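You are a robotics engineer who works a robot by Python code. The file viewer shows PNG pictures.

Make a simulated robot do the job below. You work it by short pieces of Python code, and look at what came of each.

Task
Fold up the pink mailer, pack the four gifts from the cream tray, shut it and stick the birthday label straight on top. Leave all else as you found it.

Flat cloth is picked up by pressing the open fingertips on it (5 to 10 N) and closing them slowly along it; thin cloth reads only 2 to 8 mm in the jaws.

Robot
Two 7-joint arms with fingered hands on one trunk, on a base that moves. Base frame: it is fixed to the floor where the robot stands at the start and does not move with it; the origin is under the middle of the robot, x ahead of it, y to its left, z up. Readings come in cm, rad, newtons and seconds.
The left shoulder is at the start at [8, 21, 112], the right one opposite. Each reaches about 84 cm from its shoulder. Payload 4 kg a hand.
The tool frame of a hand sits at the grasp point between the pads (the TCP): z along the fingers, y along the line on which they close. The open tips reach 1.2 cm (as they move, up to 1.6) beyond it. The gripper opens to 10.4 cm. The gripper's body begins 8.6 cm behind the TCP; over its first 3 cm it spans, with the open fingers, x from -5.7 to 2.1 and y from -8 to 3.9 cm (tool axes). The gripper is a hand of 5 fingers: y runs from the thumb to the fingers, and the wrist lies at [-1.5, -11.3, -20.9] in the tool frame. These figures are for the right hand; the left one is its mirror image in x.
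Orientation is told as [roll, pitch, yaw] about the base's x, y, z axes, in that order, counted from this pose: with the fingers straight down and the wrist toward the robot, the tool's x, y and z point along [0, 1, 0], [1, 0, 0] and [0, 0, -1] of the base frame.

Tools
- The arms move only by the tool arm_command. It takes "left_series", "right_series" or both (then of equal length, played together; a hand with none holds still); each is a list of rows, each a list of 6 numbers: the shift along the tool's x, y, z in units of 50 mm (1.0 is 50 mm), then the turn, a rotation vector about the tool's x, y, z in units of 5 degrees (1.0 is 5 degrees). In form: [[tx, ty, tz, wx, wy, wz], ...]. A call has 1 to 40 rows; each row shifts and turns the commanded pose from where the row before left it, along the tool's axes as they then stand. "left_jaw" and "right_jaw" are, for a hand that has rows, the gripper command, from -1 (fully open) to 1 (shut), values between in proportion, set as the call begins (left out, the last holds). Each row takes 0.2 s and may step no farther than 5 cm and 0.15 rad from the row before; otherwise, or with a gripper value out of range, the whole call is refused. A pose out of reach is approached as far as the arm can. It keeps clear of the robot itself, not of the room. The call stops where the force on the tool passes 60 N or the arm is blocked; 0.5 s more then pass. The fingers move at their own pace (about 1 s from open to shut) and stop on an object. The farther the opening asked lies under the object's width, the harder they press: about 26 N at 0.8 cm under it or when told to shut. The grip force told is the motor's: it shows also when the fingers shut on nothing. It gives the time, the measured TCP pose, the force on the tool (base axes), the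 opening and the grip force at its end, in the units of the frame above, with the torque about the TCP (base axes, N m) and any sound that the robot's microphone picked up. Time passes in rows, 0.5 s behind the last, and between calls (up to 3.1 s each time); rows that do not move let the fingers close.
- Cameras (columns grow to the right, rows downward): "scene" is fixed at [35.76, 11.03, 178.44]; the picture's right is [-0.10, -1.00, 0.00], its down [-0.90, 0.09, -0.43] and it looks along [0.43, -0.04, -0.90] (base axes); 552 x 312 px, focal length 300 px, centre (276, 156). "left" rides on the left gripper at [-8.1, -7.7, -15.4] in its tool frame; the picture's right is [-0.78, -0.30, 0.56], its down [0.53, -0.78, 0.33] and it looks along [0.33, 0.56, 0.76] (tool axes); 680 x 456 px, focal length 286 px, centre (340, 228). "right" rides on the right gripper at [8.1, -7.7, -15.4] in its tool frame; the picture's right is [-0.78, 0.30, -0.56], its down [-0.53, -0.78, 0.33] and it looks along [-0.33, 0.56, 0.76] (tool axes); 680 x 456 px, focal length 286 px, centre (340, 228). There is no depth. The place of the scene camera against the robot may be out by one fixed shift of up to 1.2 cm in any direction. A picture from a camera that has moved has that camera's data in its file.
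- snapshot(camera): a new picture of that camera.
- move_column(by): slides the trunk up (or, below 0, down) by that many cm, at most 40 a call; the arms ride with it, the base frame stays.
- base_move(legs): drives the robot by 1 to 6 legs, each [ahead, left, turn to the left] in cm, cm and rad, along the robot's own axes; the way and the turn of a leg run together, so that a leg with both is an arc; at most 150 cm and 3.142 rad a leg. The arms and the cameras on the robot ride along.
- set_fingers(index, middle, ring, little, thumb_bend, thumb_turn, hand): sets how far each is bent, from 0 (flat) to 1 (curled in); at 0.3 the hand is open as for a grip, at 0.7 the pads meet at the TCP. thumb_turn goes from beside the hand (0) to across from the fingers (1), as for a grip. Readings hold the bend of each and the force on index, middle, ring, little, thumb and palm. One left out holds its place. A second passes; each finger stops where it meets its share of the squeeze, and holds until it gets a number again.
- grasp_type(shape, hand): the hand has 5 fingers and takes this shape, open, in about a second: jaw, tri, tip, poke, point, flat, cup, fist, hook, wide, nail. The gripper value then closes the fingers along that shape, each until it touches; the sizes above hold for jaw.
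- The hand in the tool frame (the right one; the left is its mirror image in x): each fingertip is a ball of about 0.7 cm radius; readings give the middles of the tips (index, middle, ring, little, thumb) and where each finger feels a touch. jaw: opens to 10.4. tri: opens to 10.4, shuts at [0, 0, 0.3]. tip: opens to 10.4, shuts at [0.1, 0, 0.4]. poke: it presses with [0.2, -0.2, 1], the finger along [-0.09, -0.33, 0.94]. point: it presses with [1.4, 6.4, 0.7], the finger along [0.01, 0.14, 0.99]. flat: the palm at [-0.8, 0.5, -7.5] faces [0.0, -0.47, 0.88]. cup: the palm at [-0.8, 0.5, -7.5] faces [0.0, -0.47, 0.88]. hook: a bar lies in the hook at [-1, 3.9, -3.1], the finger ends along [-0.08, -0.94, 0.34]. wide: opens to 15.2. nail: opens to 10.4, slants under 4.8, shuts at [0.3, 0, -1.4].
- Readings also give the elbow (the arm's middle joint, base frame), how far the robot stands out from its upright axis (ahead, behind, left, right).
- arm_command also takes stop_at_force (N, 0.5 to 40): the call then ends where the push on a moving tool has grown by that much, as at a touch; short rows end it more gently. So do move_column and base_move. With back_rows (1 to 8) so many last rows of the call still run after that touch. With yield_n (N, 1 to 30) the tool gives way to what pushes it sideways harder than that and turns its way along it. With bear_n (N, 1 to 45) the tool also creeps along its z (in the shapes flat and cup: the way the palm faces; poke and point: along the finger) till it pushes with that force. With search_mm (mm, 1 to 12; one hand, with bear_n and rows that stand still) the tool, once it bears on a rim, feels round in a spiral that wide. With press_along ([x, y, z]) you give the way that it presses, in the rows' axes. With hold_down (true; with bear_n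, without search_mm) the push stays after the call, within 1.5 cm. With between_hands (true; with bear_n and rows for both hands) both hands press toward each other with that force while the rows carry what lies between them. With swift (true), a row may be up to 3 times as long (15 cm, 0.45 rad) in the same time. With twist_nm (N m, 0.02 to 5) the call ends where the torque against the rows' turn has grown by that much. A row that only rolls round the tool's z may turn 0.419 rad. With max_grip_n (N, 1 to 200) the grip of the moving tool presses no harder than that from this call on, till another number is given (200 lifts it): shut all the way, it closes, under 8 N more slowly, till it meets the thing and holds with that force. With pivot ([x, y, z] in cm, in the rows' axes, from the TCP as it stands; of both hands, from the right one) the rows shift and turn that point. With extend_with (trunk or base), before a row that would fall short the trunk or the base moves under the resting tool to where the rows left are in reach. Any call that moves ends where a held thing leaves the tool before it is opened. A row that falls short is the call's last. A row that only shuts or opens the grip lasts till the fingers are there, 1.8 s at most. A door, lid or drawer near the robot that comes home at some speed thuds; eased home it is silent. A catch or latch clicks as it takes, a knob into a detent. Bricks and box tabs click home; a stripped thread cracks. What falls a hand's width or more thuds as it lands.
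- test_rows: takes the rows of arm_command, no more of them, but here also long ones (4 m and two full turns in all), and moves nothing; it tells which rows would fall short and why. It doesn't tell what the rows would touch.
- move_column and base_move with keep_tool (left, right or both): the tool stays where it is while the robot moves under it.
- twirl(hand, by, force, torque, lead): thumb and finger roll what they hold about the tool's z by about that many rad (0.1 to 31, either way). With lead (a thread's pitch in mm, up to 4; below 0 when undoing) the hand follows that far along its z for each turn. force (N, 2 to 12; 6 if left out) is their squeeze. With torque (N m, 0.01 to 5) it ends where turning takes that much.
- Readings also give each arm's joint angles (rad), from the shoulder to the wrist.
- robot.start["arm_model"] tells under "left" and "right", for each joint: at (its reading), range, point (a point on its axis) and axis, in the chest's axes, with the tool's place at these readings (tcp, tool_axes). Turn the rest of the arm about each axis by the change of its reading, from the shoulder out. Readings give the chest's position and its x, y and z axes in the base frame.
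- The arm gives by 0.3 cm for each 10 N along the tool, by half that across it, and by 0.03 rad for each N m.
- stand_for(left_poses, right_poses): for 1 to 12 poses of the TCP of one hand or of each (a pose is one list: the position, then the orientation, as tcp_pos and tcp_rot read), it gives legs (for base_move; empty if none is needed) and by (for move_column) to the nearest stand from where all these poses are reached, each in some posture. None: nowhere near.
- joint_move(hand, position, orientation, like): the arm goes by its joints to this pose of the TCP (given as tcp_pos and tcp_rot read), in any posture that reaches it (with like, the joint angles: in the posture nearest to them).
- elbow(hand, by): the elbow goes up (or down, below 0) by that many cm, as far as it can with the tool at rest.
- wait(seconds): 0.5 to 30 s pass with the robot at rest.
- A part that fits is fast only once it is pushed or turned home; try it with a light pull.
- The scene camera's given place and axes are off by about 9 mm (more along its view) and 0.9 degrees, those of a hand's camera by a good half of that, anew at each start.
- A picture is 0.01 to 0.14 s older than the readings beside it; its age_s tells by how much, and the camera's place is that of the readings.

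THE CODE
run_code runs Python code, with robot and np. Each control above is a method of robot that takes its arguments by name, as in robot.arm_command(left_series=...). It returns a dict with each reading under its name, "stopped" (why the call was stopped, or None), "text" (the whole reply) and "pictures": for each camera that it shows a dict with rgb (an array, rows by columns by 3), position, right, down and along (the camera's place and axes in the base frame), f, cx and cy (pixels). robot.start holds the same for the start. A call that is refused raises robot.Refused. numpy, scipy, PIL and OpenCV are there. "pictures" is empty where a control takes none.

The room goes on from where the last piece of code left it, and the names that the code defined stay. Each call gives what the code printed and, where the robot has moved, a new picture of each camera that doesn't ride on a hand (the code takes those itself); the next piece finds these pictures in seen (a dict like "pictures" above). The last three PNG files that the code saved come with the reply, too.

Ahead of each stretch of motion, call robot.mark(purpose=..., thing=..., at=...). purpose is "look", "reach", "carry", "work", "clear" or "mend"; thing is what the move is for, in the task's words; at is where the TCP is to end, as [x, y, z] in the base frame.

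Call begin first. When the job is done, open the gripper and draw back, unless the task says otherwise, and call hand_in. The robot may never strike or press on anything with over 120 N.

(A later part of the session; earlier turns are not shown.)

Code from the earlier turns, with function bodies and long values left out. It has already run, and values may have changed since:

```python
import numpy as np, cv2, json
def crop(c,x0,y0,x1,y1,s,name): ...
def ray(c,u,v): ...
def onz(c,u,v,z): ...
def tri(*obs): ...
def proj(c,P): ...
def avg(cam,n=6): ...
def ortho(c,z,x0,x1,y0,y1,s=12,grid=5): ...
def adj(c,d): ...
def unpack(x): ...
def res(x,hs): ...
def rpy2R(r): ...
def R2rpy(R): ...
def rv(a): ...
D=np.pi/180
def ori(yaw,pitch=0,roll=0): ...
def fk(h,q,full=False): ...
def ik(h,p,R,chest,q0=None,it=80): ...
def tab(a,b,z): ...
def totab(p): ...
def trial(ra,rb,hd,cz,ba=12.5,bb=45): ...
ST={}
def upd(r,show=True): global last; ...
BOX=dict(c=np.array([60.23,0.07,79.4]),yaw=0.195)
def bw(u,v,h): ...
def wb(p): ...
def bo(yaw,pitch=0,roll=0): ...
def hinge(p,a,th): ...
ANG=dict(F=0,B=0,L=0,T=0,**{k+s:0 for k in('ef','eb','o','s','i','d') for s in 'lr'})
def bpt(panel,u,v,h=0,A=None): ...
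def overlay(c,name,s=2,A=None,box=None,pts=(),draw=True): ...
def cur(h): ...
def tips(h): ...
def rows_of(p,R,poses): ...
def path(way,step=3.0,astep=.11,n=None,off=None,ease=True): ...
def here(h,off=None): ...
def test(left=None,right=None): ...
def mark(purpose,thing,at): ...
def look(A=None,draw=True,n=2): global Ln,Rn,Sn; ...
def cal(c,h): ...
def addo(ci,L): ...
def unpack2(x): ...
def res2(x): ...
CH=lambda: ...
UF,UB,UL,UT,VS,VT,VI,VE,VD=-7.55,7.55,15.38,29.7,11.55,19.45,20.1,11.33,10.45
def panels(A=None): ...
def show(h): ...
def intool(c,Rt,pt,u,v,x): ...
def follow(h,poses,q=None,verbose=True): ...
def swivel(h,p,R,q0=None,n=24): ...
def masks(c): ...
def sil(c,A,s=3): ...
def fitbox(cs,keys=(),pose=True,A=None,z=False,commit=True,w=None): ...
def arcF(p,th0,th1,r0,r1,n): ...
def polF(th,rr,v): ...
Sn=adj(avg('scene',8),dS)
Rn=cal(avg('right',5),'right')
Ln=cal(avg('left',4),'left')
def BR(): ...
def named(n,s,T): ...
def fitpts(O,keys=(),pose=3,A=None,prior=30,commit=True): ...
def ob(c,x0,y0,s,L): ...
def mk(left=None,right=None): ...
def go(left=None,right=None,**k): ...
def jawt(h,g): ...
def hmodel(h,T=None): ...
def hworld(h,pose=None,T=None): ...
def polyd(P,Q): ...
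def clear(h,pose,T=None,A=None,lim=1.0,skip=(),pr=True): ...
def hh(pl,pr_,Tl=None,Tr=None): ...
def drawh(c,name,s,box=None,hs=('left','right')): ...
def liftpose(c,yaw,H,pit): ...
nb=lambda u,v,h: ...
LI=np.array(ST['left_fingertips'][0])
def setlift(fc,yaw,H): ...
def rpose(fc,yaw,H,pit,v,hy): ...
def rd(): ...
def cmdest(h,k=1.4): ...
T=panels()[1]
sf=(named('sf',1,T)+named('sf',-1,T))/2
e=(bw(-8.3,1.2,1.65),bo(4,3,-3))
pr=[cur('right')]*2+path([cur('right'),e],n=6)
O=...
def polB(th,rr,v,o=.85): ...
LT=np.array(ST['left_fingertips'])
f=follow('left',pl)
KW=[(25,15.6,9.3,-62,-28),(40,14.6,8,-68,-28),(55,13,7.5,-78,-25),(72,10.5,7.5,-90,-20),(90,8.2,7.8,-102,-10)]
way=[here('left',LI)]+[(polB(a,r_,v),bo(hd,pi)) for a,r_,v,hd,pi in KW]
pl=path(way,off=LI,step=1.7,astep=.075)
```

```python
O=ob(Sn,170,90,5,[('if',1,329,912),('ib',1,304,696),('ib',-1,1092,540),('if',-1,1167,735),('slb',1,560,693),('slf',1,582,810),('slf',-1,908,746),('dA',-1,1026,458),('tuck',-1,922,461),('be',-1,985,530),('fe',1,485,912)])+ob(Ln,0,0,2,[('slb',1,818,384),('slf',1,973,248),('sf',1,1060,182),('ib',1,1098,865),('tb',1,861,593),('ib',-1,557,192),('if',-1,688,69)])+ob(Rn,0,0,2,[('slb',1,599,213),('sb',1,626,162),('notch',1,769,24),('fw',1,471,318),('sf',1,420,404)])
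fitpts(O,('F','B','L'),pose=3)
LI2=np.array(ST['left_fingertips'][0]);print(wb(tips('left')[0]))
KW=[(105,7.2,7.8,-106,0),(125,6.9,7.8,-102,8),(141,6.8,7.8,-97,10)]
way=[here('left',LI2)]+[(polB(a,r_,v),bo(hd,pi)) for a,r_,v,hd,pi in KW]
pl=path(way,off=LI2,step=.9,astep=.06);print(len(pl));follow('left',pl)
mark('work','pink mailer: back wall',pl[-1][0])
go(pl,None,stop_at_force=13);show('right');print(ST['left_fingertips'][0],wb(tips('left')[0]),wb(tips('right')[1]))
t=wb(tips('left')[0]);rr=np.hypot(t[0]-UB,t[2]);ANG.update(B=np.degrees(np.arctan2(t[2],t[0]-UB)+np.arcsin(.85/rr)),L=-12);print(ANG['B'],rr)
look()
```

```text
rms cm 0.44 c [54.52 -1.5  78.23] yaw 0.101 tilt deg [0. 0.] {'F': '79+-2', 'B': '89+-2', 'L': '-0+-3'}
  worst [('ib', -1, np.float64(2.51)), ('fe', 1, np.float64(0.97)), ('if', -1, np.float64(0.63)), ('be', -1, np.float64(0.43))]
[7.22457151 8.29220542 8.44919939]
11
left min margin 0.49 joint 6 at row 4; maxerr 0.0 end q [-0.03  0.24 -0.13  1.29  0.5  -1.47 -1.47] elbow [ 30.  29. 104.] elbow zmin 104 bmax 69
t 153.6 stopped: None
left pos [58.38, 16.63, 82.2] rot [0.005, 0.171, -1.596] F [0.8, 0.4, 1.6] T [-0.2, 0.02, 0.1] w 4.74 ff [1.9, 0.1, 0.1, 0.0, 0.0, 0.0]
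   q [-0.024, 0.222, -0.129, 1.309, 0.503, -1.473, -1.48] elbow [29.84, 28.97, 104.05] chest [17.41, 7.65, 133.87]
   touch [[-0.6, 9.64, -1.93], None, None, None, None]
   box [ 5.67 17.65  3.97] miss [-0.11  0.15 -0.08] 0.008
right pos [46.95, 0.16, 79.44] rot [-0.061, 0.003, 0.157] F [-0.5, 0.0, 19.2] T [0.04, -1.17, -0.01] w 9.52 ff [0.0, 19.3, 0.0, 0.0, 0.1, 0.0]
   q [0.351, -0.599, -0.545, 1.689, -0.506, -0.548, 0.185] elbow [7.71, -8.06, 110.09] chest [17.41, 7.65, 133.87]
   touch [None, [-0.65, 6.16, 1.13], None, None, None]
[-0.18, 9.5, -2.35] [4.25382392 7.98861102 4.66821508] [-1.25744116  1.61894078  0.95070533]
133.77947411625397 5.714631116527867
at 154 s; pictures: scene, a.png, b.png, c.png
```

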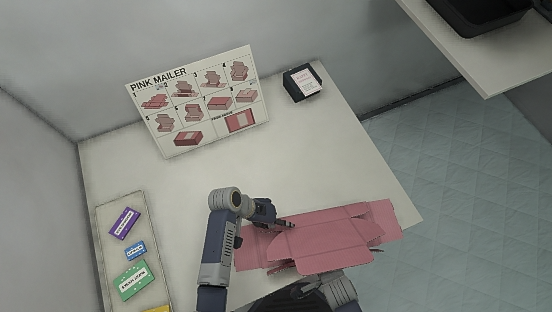

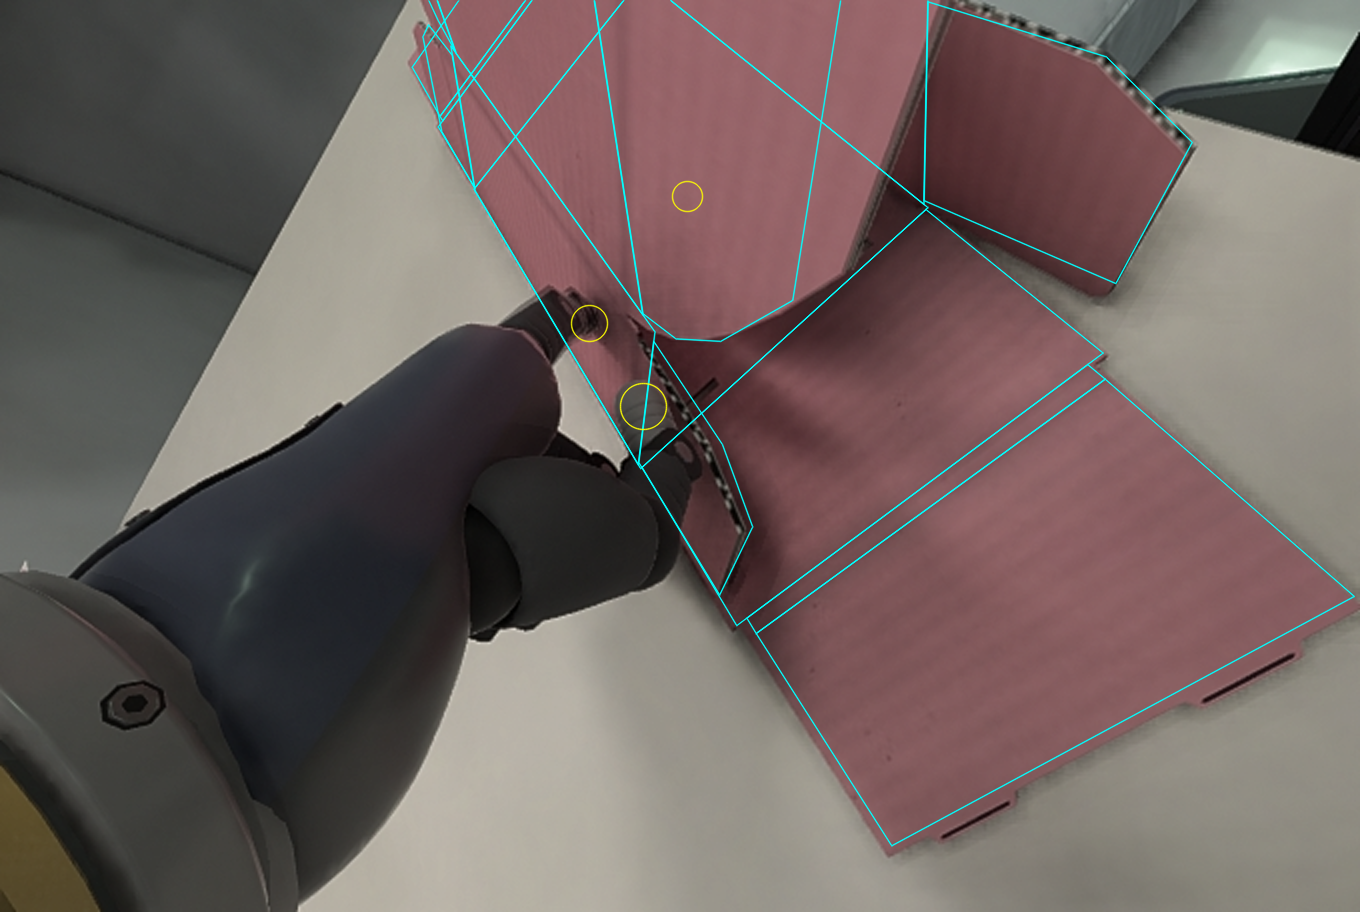

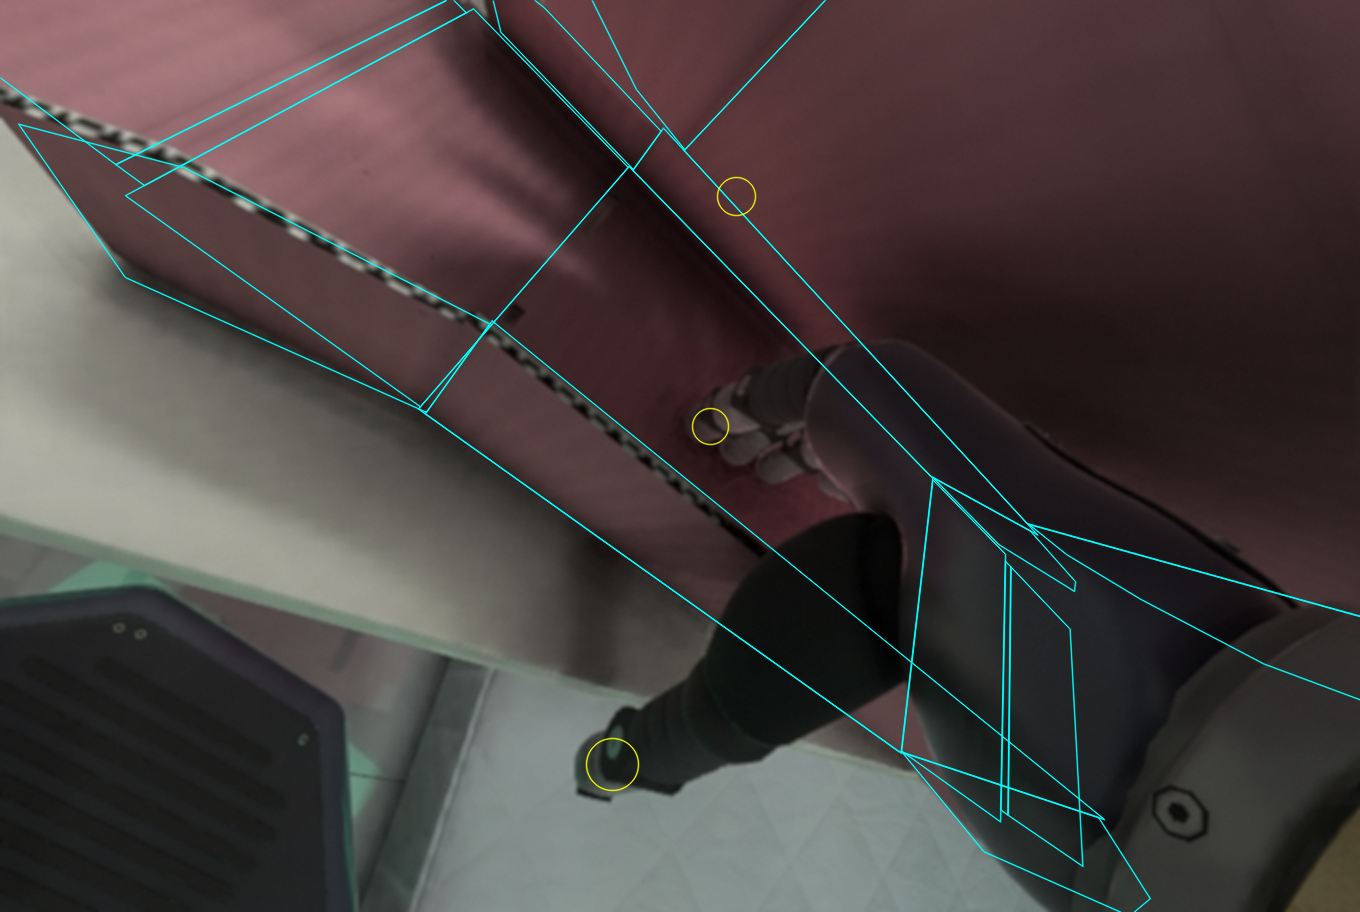

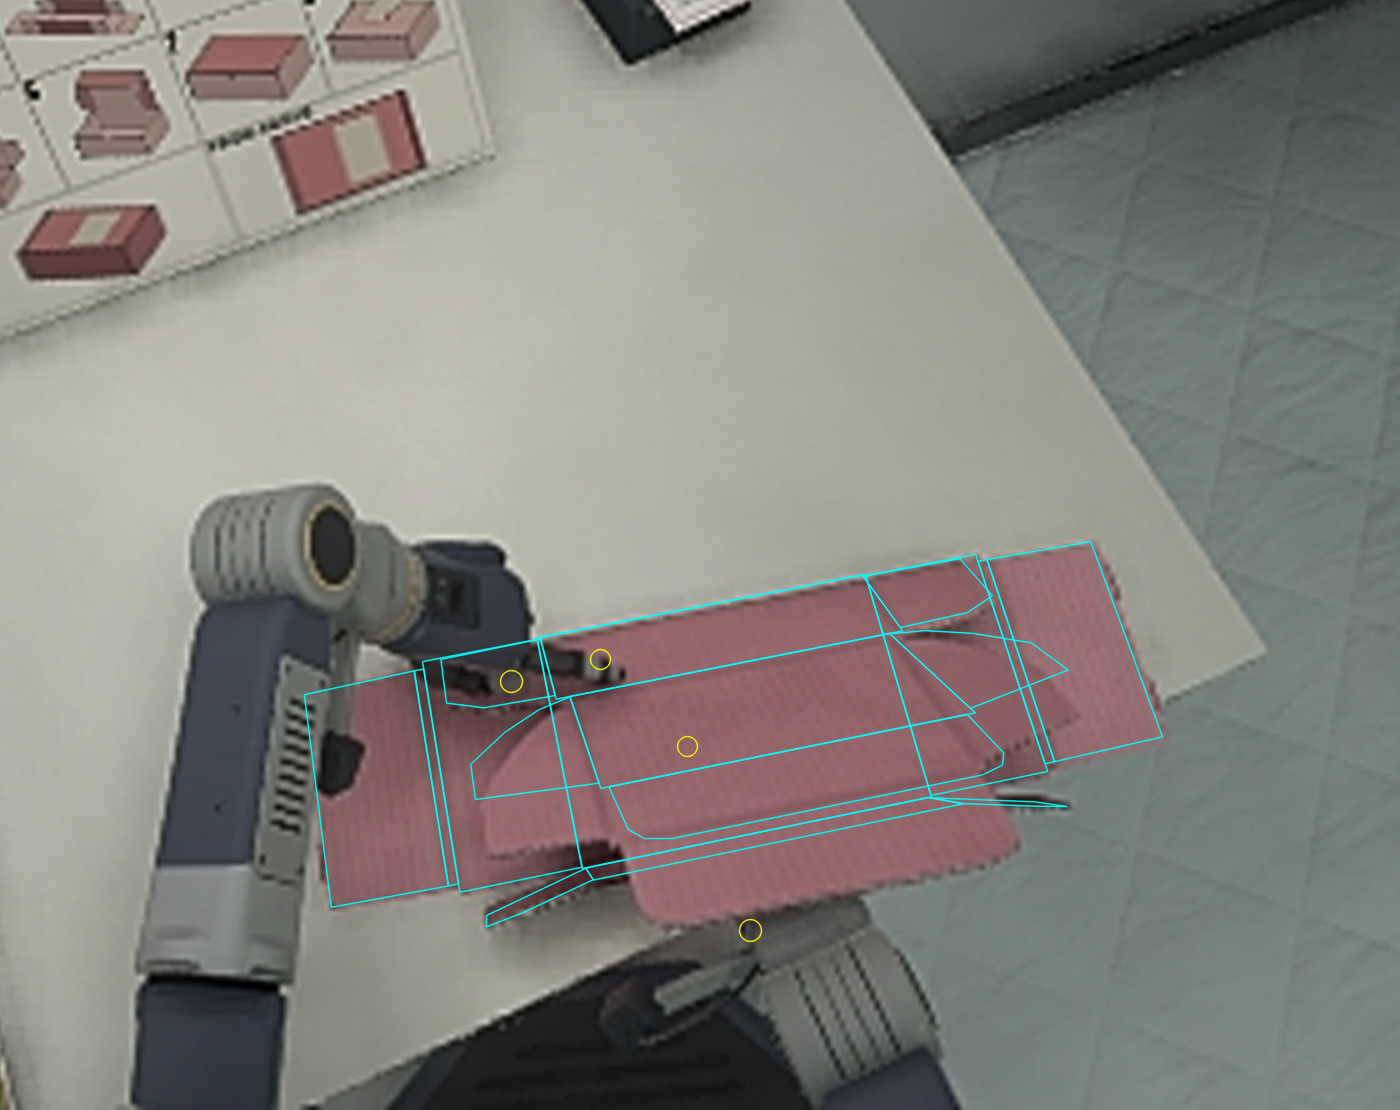

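```python
LI2=np.array(ST['left_fingertips'][0])
way=[here('left',LI2),(polB(149,6.5,7.9),bo(-97,10))]
pl=path(way,off=LI2,n=6,ease=False)
go(pl,None,stop_at_force=11);show('right');print(ST['left_fingertips'][0],wb(tips('left')[0]),wb(tips('right')[1]))
t=wb(tips('left')[0]);rr=np.hypot(t[0]-UB,t[2]);ANG.update(B=np.degrees(np.arctan2(t[2],t[0]-UB)+np.arcsin(.65/rr)),L=-10);print(ANG['B'],rr)
look()
```

```text
t 158.2 stopped: None
left pos [56.85, 16.34, 81.81] rot [0.003, 0.16, -1.568] F [7.3, 4.6, 4.3] T [-0.53, 0.11, 0.76] w 5.04 ff [8.4, 0.0, 0.0, 0.0, 0.1, 0.0]
   q [-0.026, 0.164, -0.127, 1.356, 0.503, -1.449, -1.459] elbow [28.45, 29.01, 103.84] chest [17.57, 7.76, 133.72]
   touch [[-0.8, 10.26, -2.7], None, None, None, None]
   box [ 4.12 17.51  3.58] miss [ 0.34 -0.02  0.17] 0.028
right pos [47.04, 0.21, 79.44] rot [-0.061, 0.003, 0.157] F [-0.4, -0.3, 20.3] T [0.04, -1.21, -0.02] w 9.42 ff [0.1, 19.5, 0.0, 0.0, 0.1, 0.0]
   q [0.351, -0.599, -0.545, 1.691, -0.506, -0.548, 0.185] elbow [7.71, -8.06, 110.09] chest [17.57, 7.76, 133.72]
   touch [None, [-0.7, 6.11, 1.1], None, None, None]
[-0.46, 9.9, -3.01] [2.64910121 7.3565605  4.97292813] [-1.45572185  1.69893629  0.87804812]
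139.9237822464576 6.9820357471210555
at 159 s; pictures: scene, a.png, b.png, c.png
```

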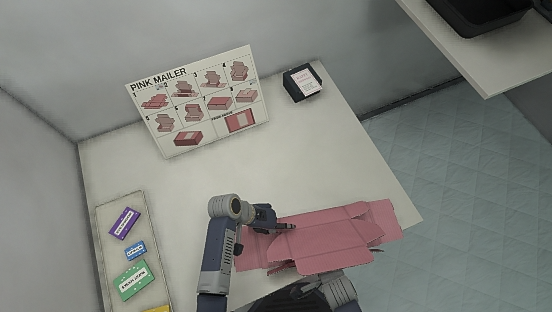

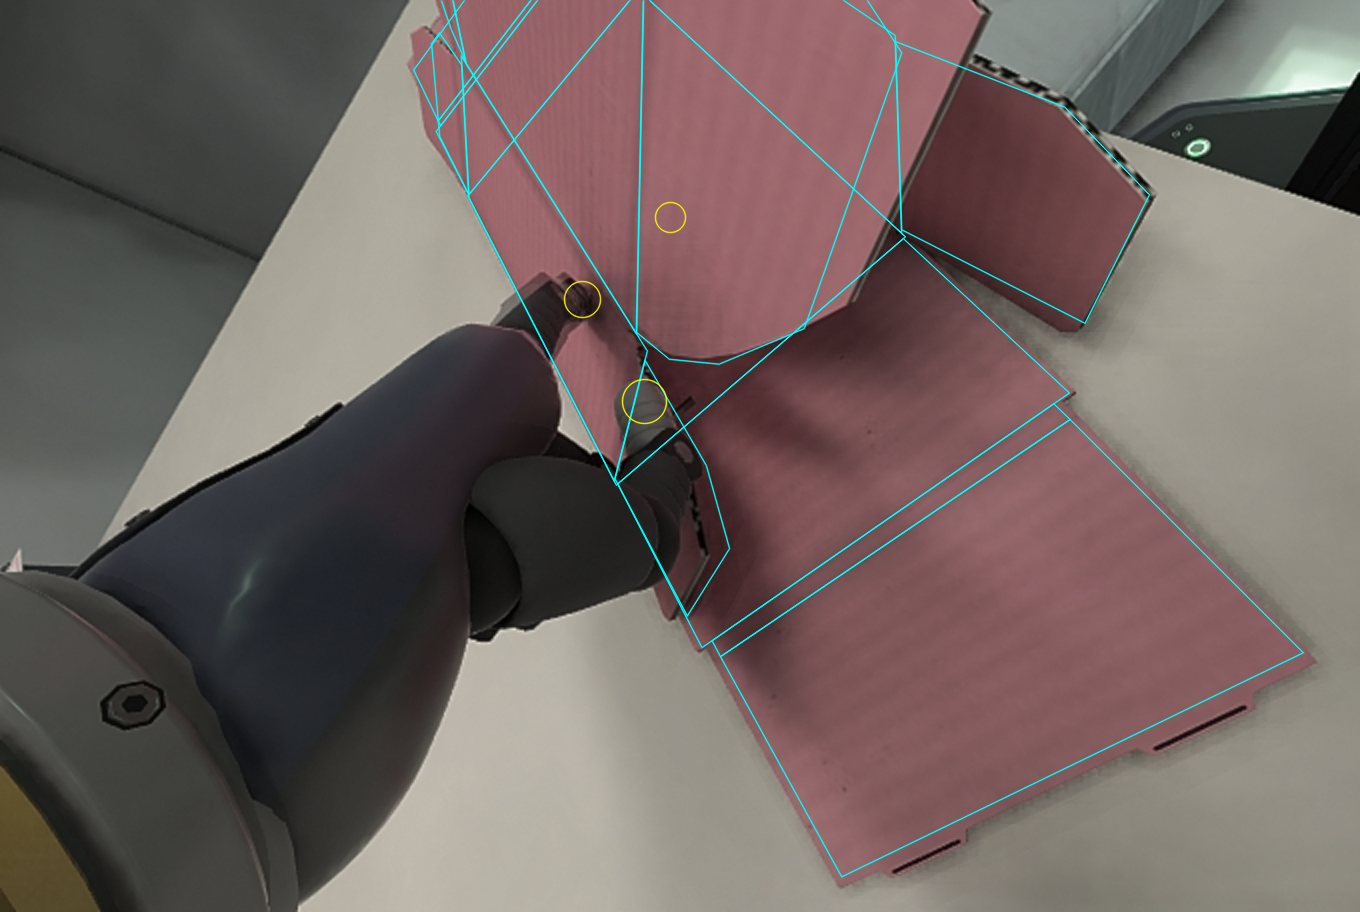

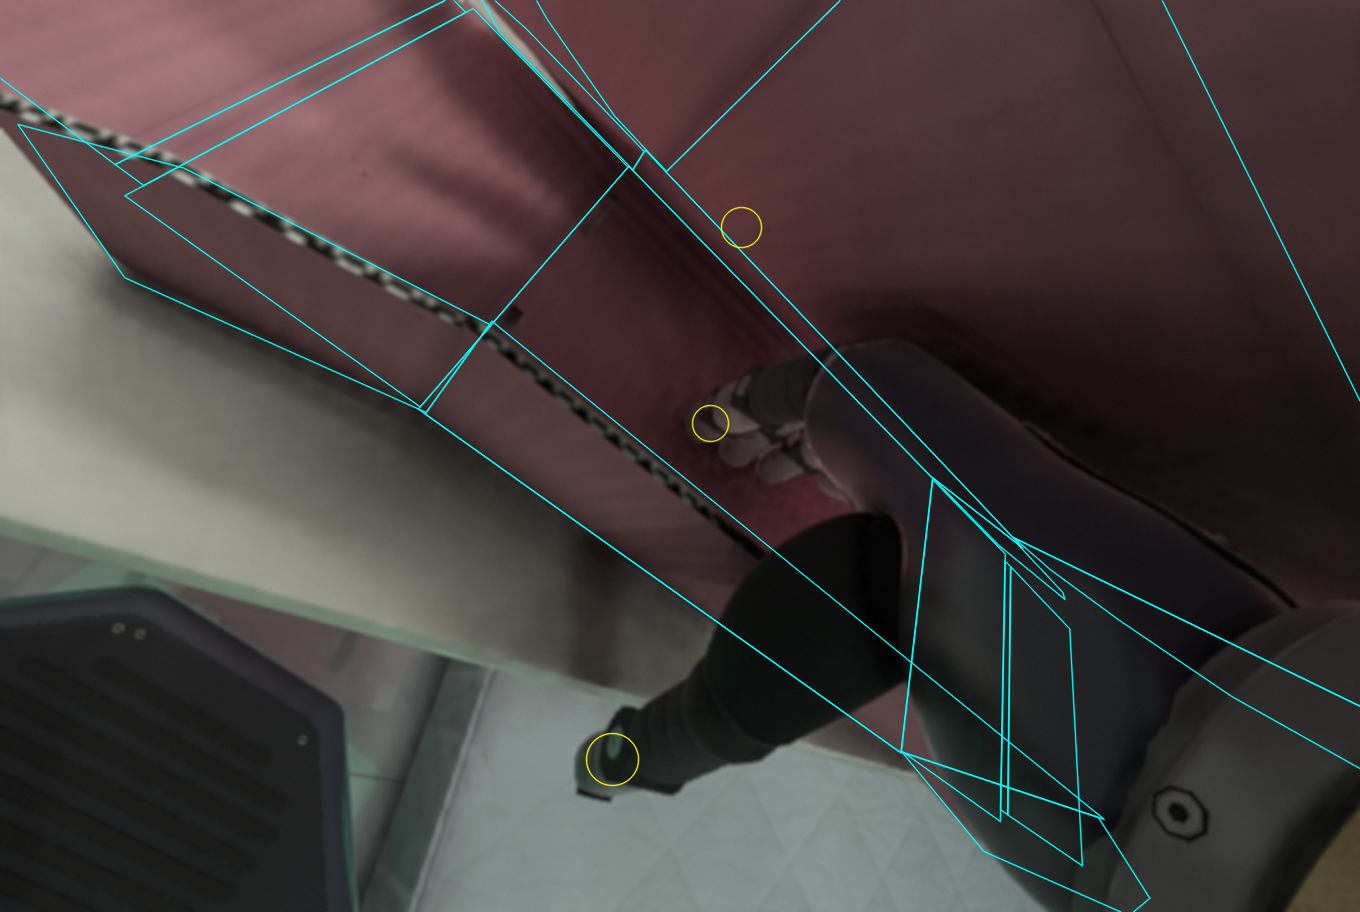

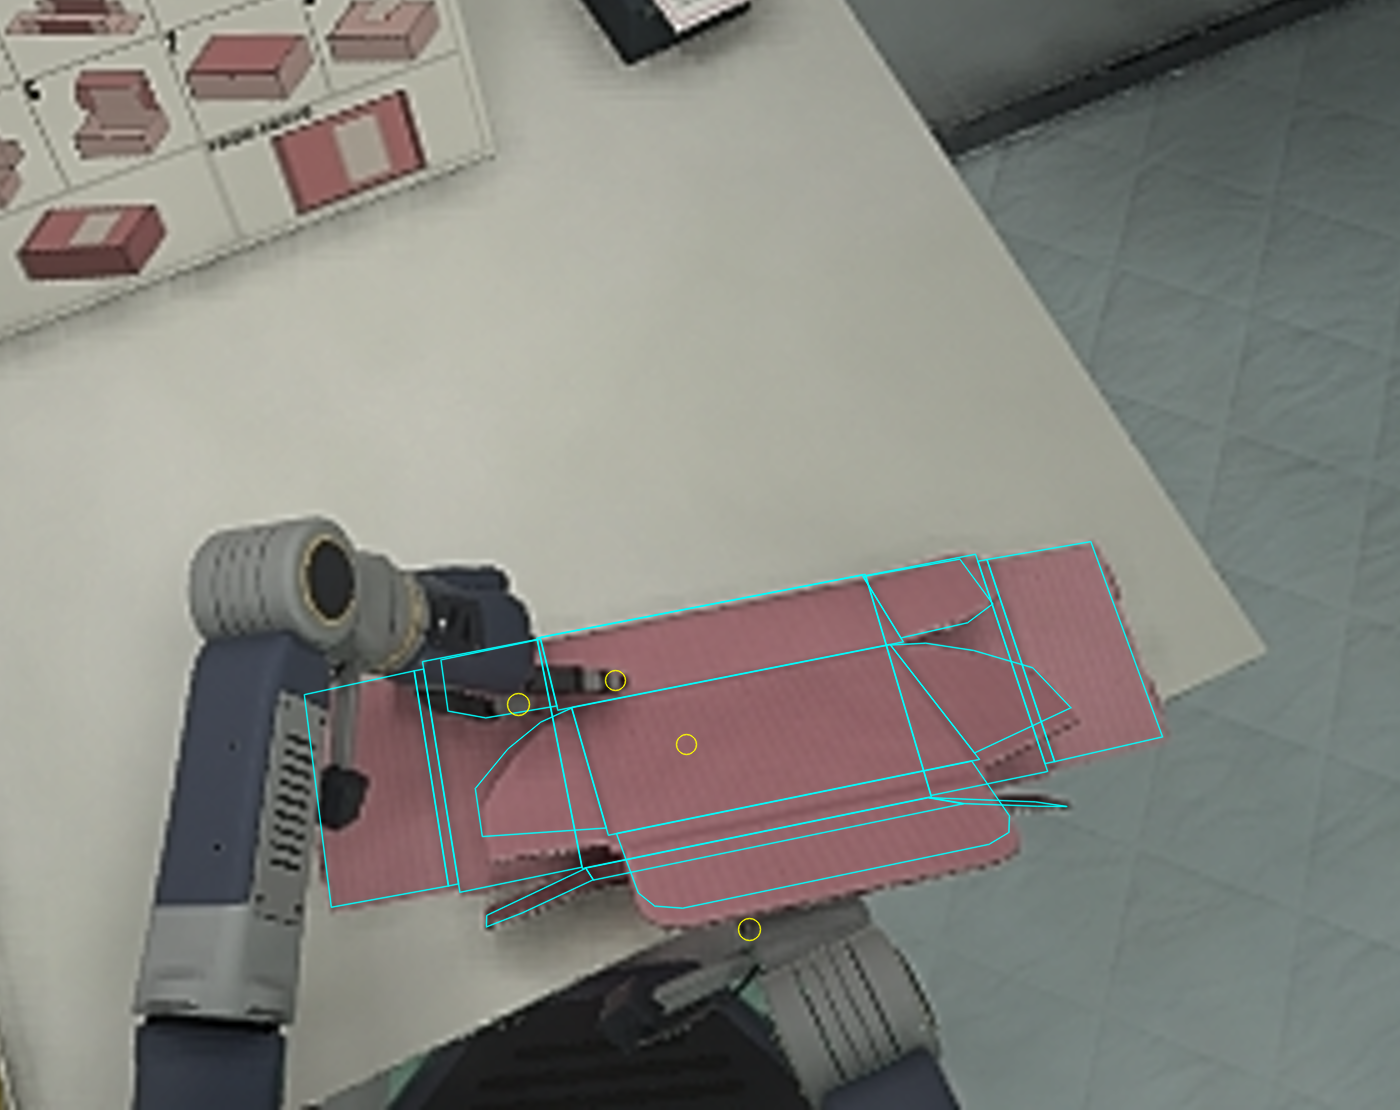

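```python
p,R=cur('left')
pl=path([(p,R),(p+BR()@np.array([-.45,.35,-1.9]),R)],n=7,ease=False)
go(pl,None,stop_at_force=11);show('right');print(ST['left_fingertips'][0],wb(tips('left')[0]),wb(tips('right')[1]),[k for k in last if 'sound' in k or 'stopped' in k])
t=wb(tips('left')[0]);rr=np.hypot(t[0]-UB,t[2]);ANG.update(B=np.degrees(np.arctan2(t[2],t[0]-UB)+np.arcsin(.65/rr)),L=-11,ebl=-8,ebr=-8);print(ANG['B'],rr)
look()
```

```text
t 162.5 stopped: stopped in row 5 (left hand): the force on the tool changed by as much as was asked; the commanded pose now lies on the row's line, as far along as the tool got
left pos [57.17, 16.07, 81.97] rot [0.008, 0.104, -1.546] F [5.9, -1.2, 6.2] T [-0.63, 0.17, 0.69] w 4.58 ff [8.9, 0.0, 0.0, 0.0, 0.1, 0.1]
   q [-0.01, 0.162, -0.11, 1.346, 0.557, -1.435, -1.484] elbow [28.33, 28.92, 104.01] chest [17.47, 7.66, 133.82]
   touch [[-1.63, 9.83, -1.99], None, None, None, None]
   box [ 4.41 17.21  3.74] miss [ 0.8  -0.57  2.06] 0.06
right pos [46.94, 0.14, 79.46] rot [-0.061, 0.003, 0.157] F [-1.7, 0.2, 19.9] T [0.04, -1.26, -0.01] w 9.49 ff [0.0, 20.4, 0.0, 0.1, 0.1, 0.0]
   q [0.351, -0.6, -0.545, 1.691, -0.506, -0.548, 0.185] elbow [7.71, -8.06, 110.09] chest [17.47, 7.66, 133.82]
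   touch [None, [-0.65, 6.18, 1.14], None, None, None]
[-1.21, 9.44, -2.22] [2.45592056 7.71612921 4.95831564] [-1.43301781  1.65295164  0.83716037] ['stopped', 'stopped in row 5 (left hand)']
141.02001634195076 7.108764959091514
at 163 s; pictures: scene, a.png, b.png, c.png
```

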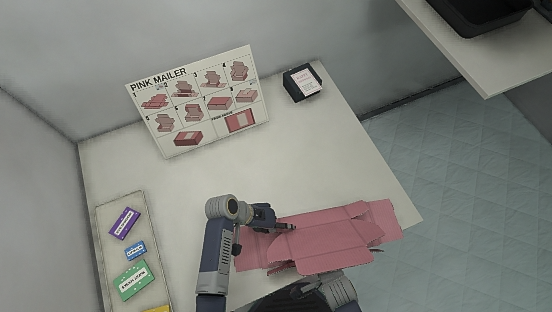

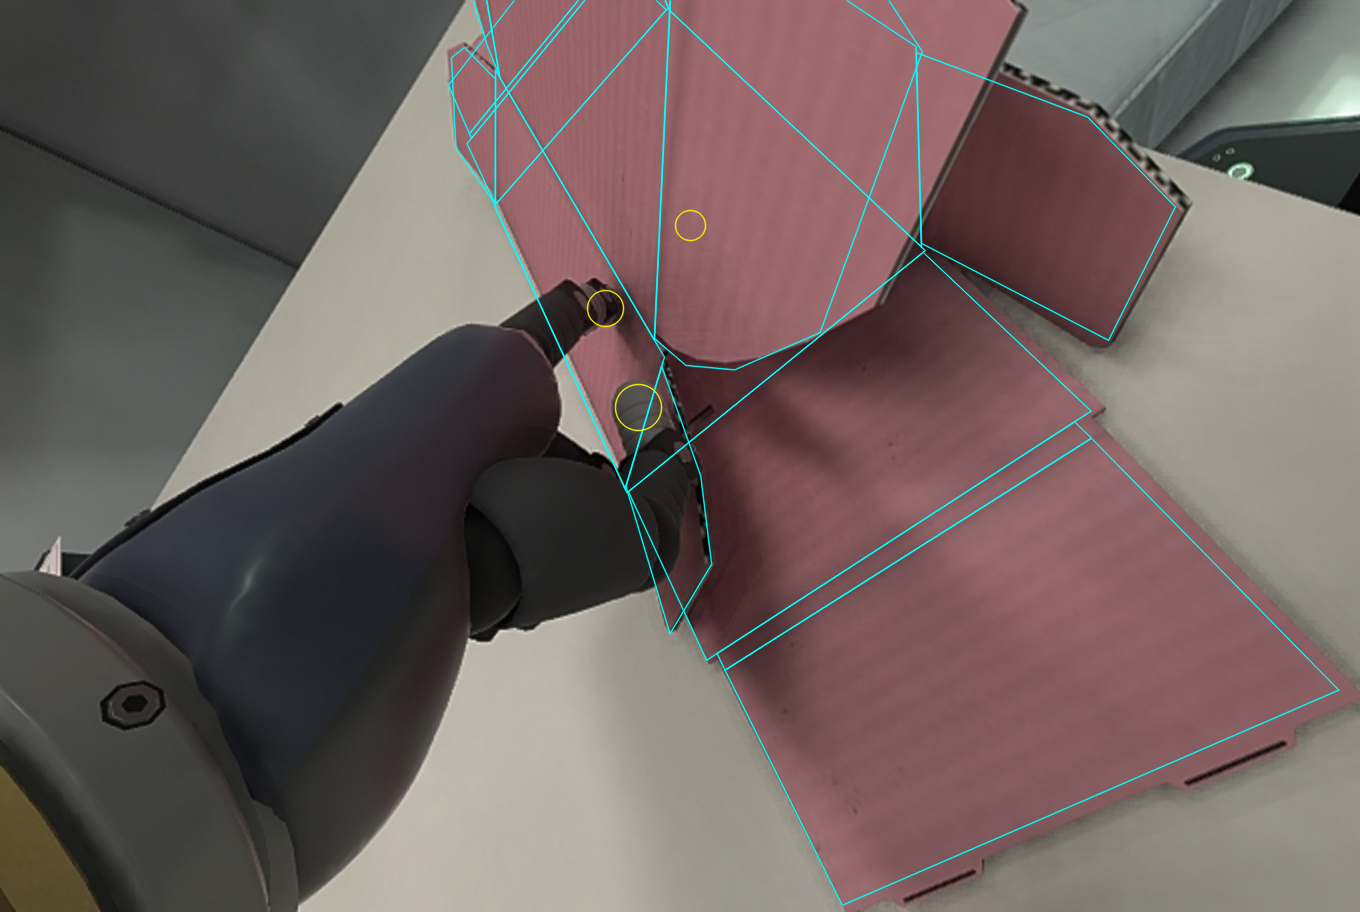

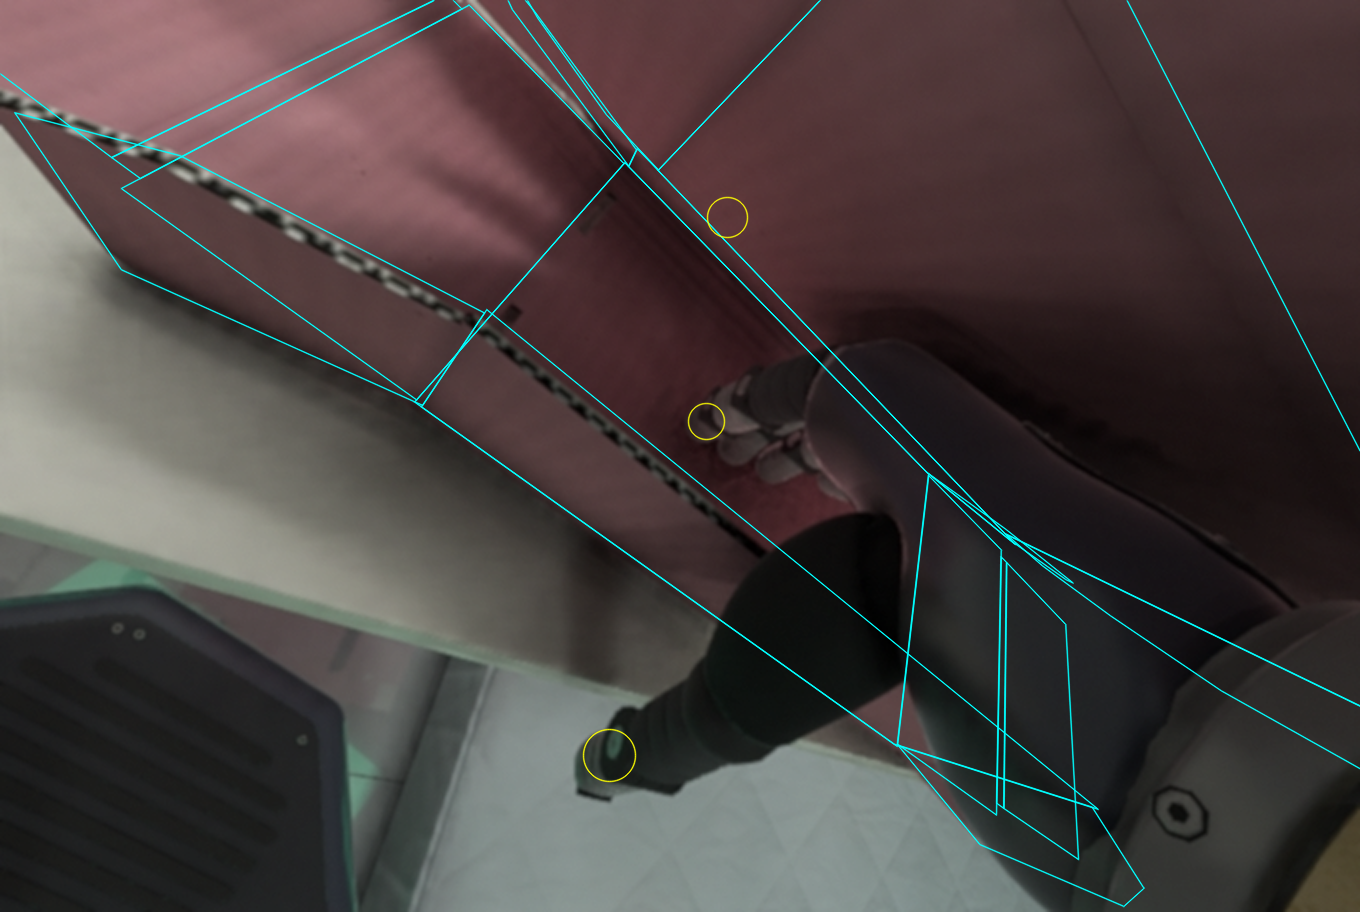

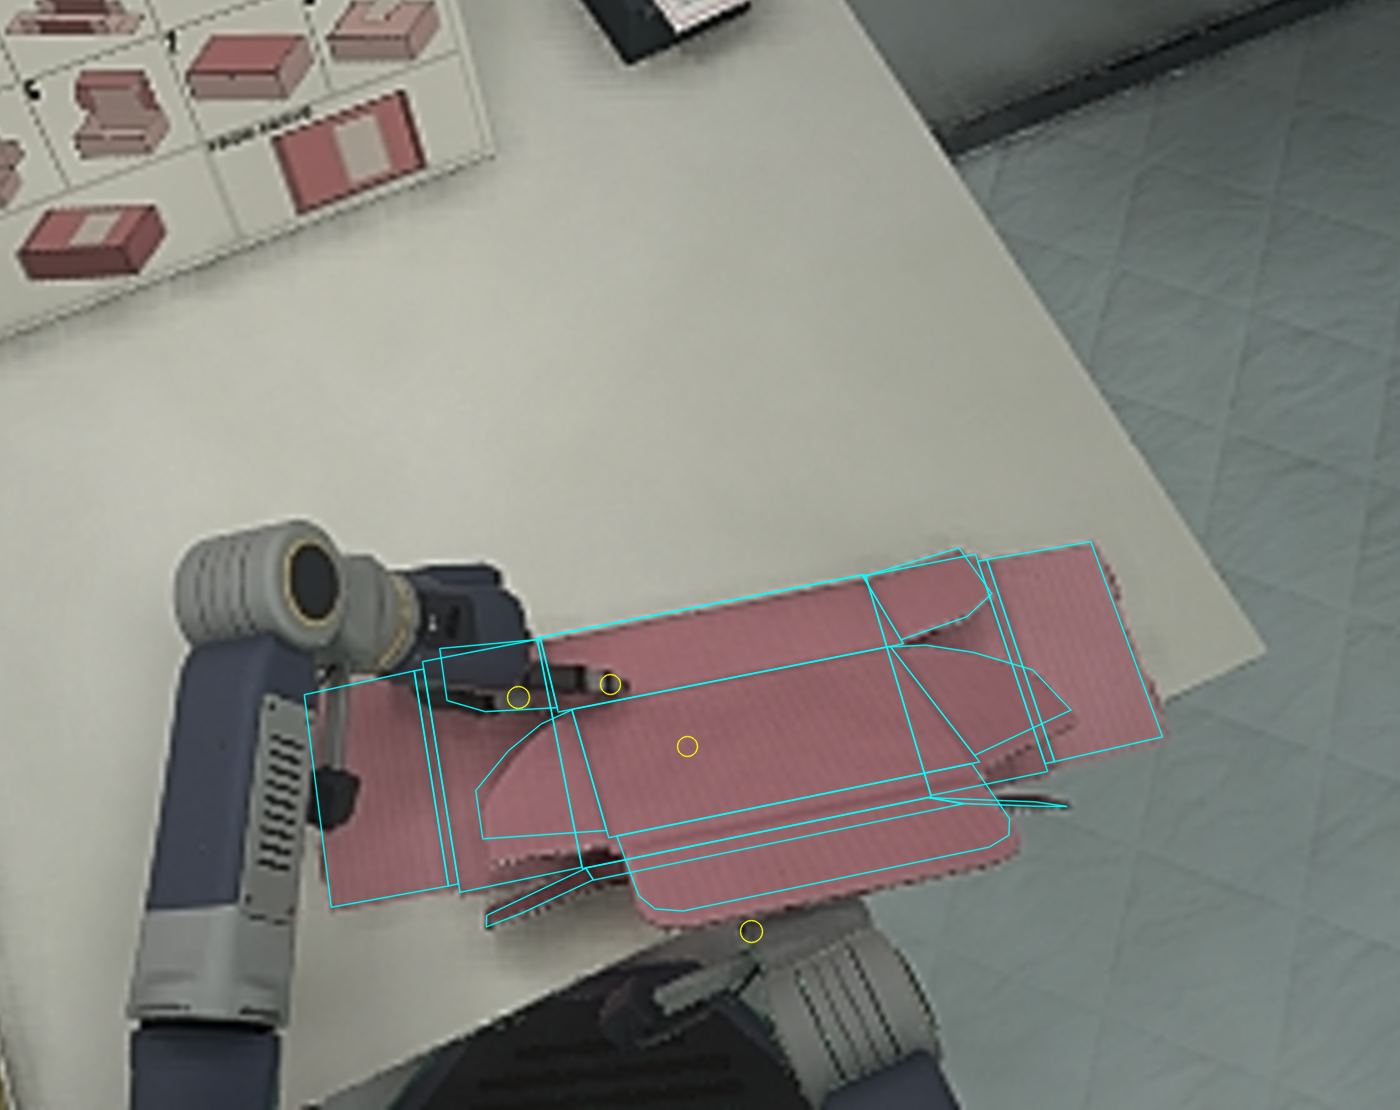

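```python
KW=[(125,6.8,8,-99,7),(100,6.8,8.5,-106,0),(76,6.4,9.5,-106,0),(55,5.4,13,-104,3),(40,4.8,16.2,-102,7)]
way=[here('left',LI)]+[(polB(a,r_,v),bo(hd,pi)) for a,r_,v,hd,pi in KW]
for k,w in list(zip(KW,way[1:]))[1:]:
    ps=(w[0]-w[1]@LI,w[1]);print(k,end=' ');clear('left',ps,LT,A=dict(B=max(k[0],63),L=0,dl=5),lim=.8);
pl=path(way,off=LI,step=1.5,astep=.075);print(len(pl));follow('left',pl)
mark('reach','pink mailer: left back ear',pl[-1][0])
go(pl,None);show('right');print(ST['left_fingertips'][0],wb(tips('left')[0]),wb(tips('right')[1]))
ANG.update(B=70,L=0,dl=5)
look()
```

```text
(100, 6.8, 8.5, -106, 0) left [('B', 'itip', np.float64(0.1)), ('L', 'if', np.float64(0.6))]
(76, 6.4, 9.5, -106, 0) left [('B', 'itip', np.float64(0.1)), ('L', 'if', np.float64(0.3)), ('ebl', 'if', np.float64(0.5)), ('dl', 'if', np.float64(0.3))]
(55, 5.4, 13, -104, 3) left [('ebl', 'if', np.float64(-0.1))]
(40, 4.8, 16.2, -102, 7) left [('ebl', 'if', np.float64(0.4))]
15
left min margin 0.48 joint 6 at row 4; maxerr 0.0 end q [ 0.17  0.59 -0.1   0.71  0.58 -1.43 -1.89] elbow [ 40.  31. 108.] elbow zmin 104 bmax 70
t 167.3 stopped: None
left pos [66.68, 25.56, 79.34] rot [-0.007, 0.146, -1.703] F [-0.7, 0.7, 0.3] T [0.0, -0.03, 0.0] w 4.7 ff [0.0, 0.0, 0.0, 0.0, 0.1, 0.0]
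   q [0.161, 0.579, -0.112, 0.728, 0.555, -1.443, -1.881] elbow [40.16, 30.94, 107.86] chest [17.59, 7.57, 133.8]
   box [14.83 25.69  1.11] miss [-0.11 -0.02 -0.05] 0.034
right pos [46.97, 0.17, 79.44] rot [-0.061, 0.003, 0.157] F [-2.3, -1.0, 18.9] T [0.03, -1.24, -0.02] w 9.46 ff [0.1, 19.7, 0.0, 0.0, 0.0, 0.0]
   q [0.351, -0.599, -0.545, 1.691, -0.506, -0.548, 0.185] elbow [7.71, -8.06, 110.09] chest [17.59, 7.57, 133.8]
   touch [None, [-0.73, 6.15, 1.06], None, None, None]
[-1.25, 9.63, -2.45] [11.34835994 16.36163673  2.14154136] [-1.40014113  1.67976813  0.81716037]
at 168 s; pictures: scene, a.png, b.png, c.png
```

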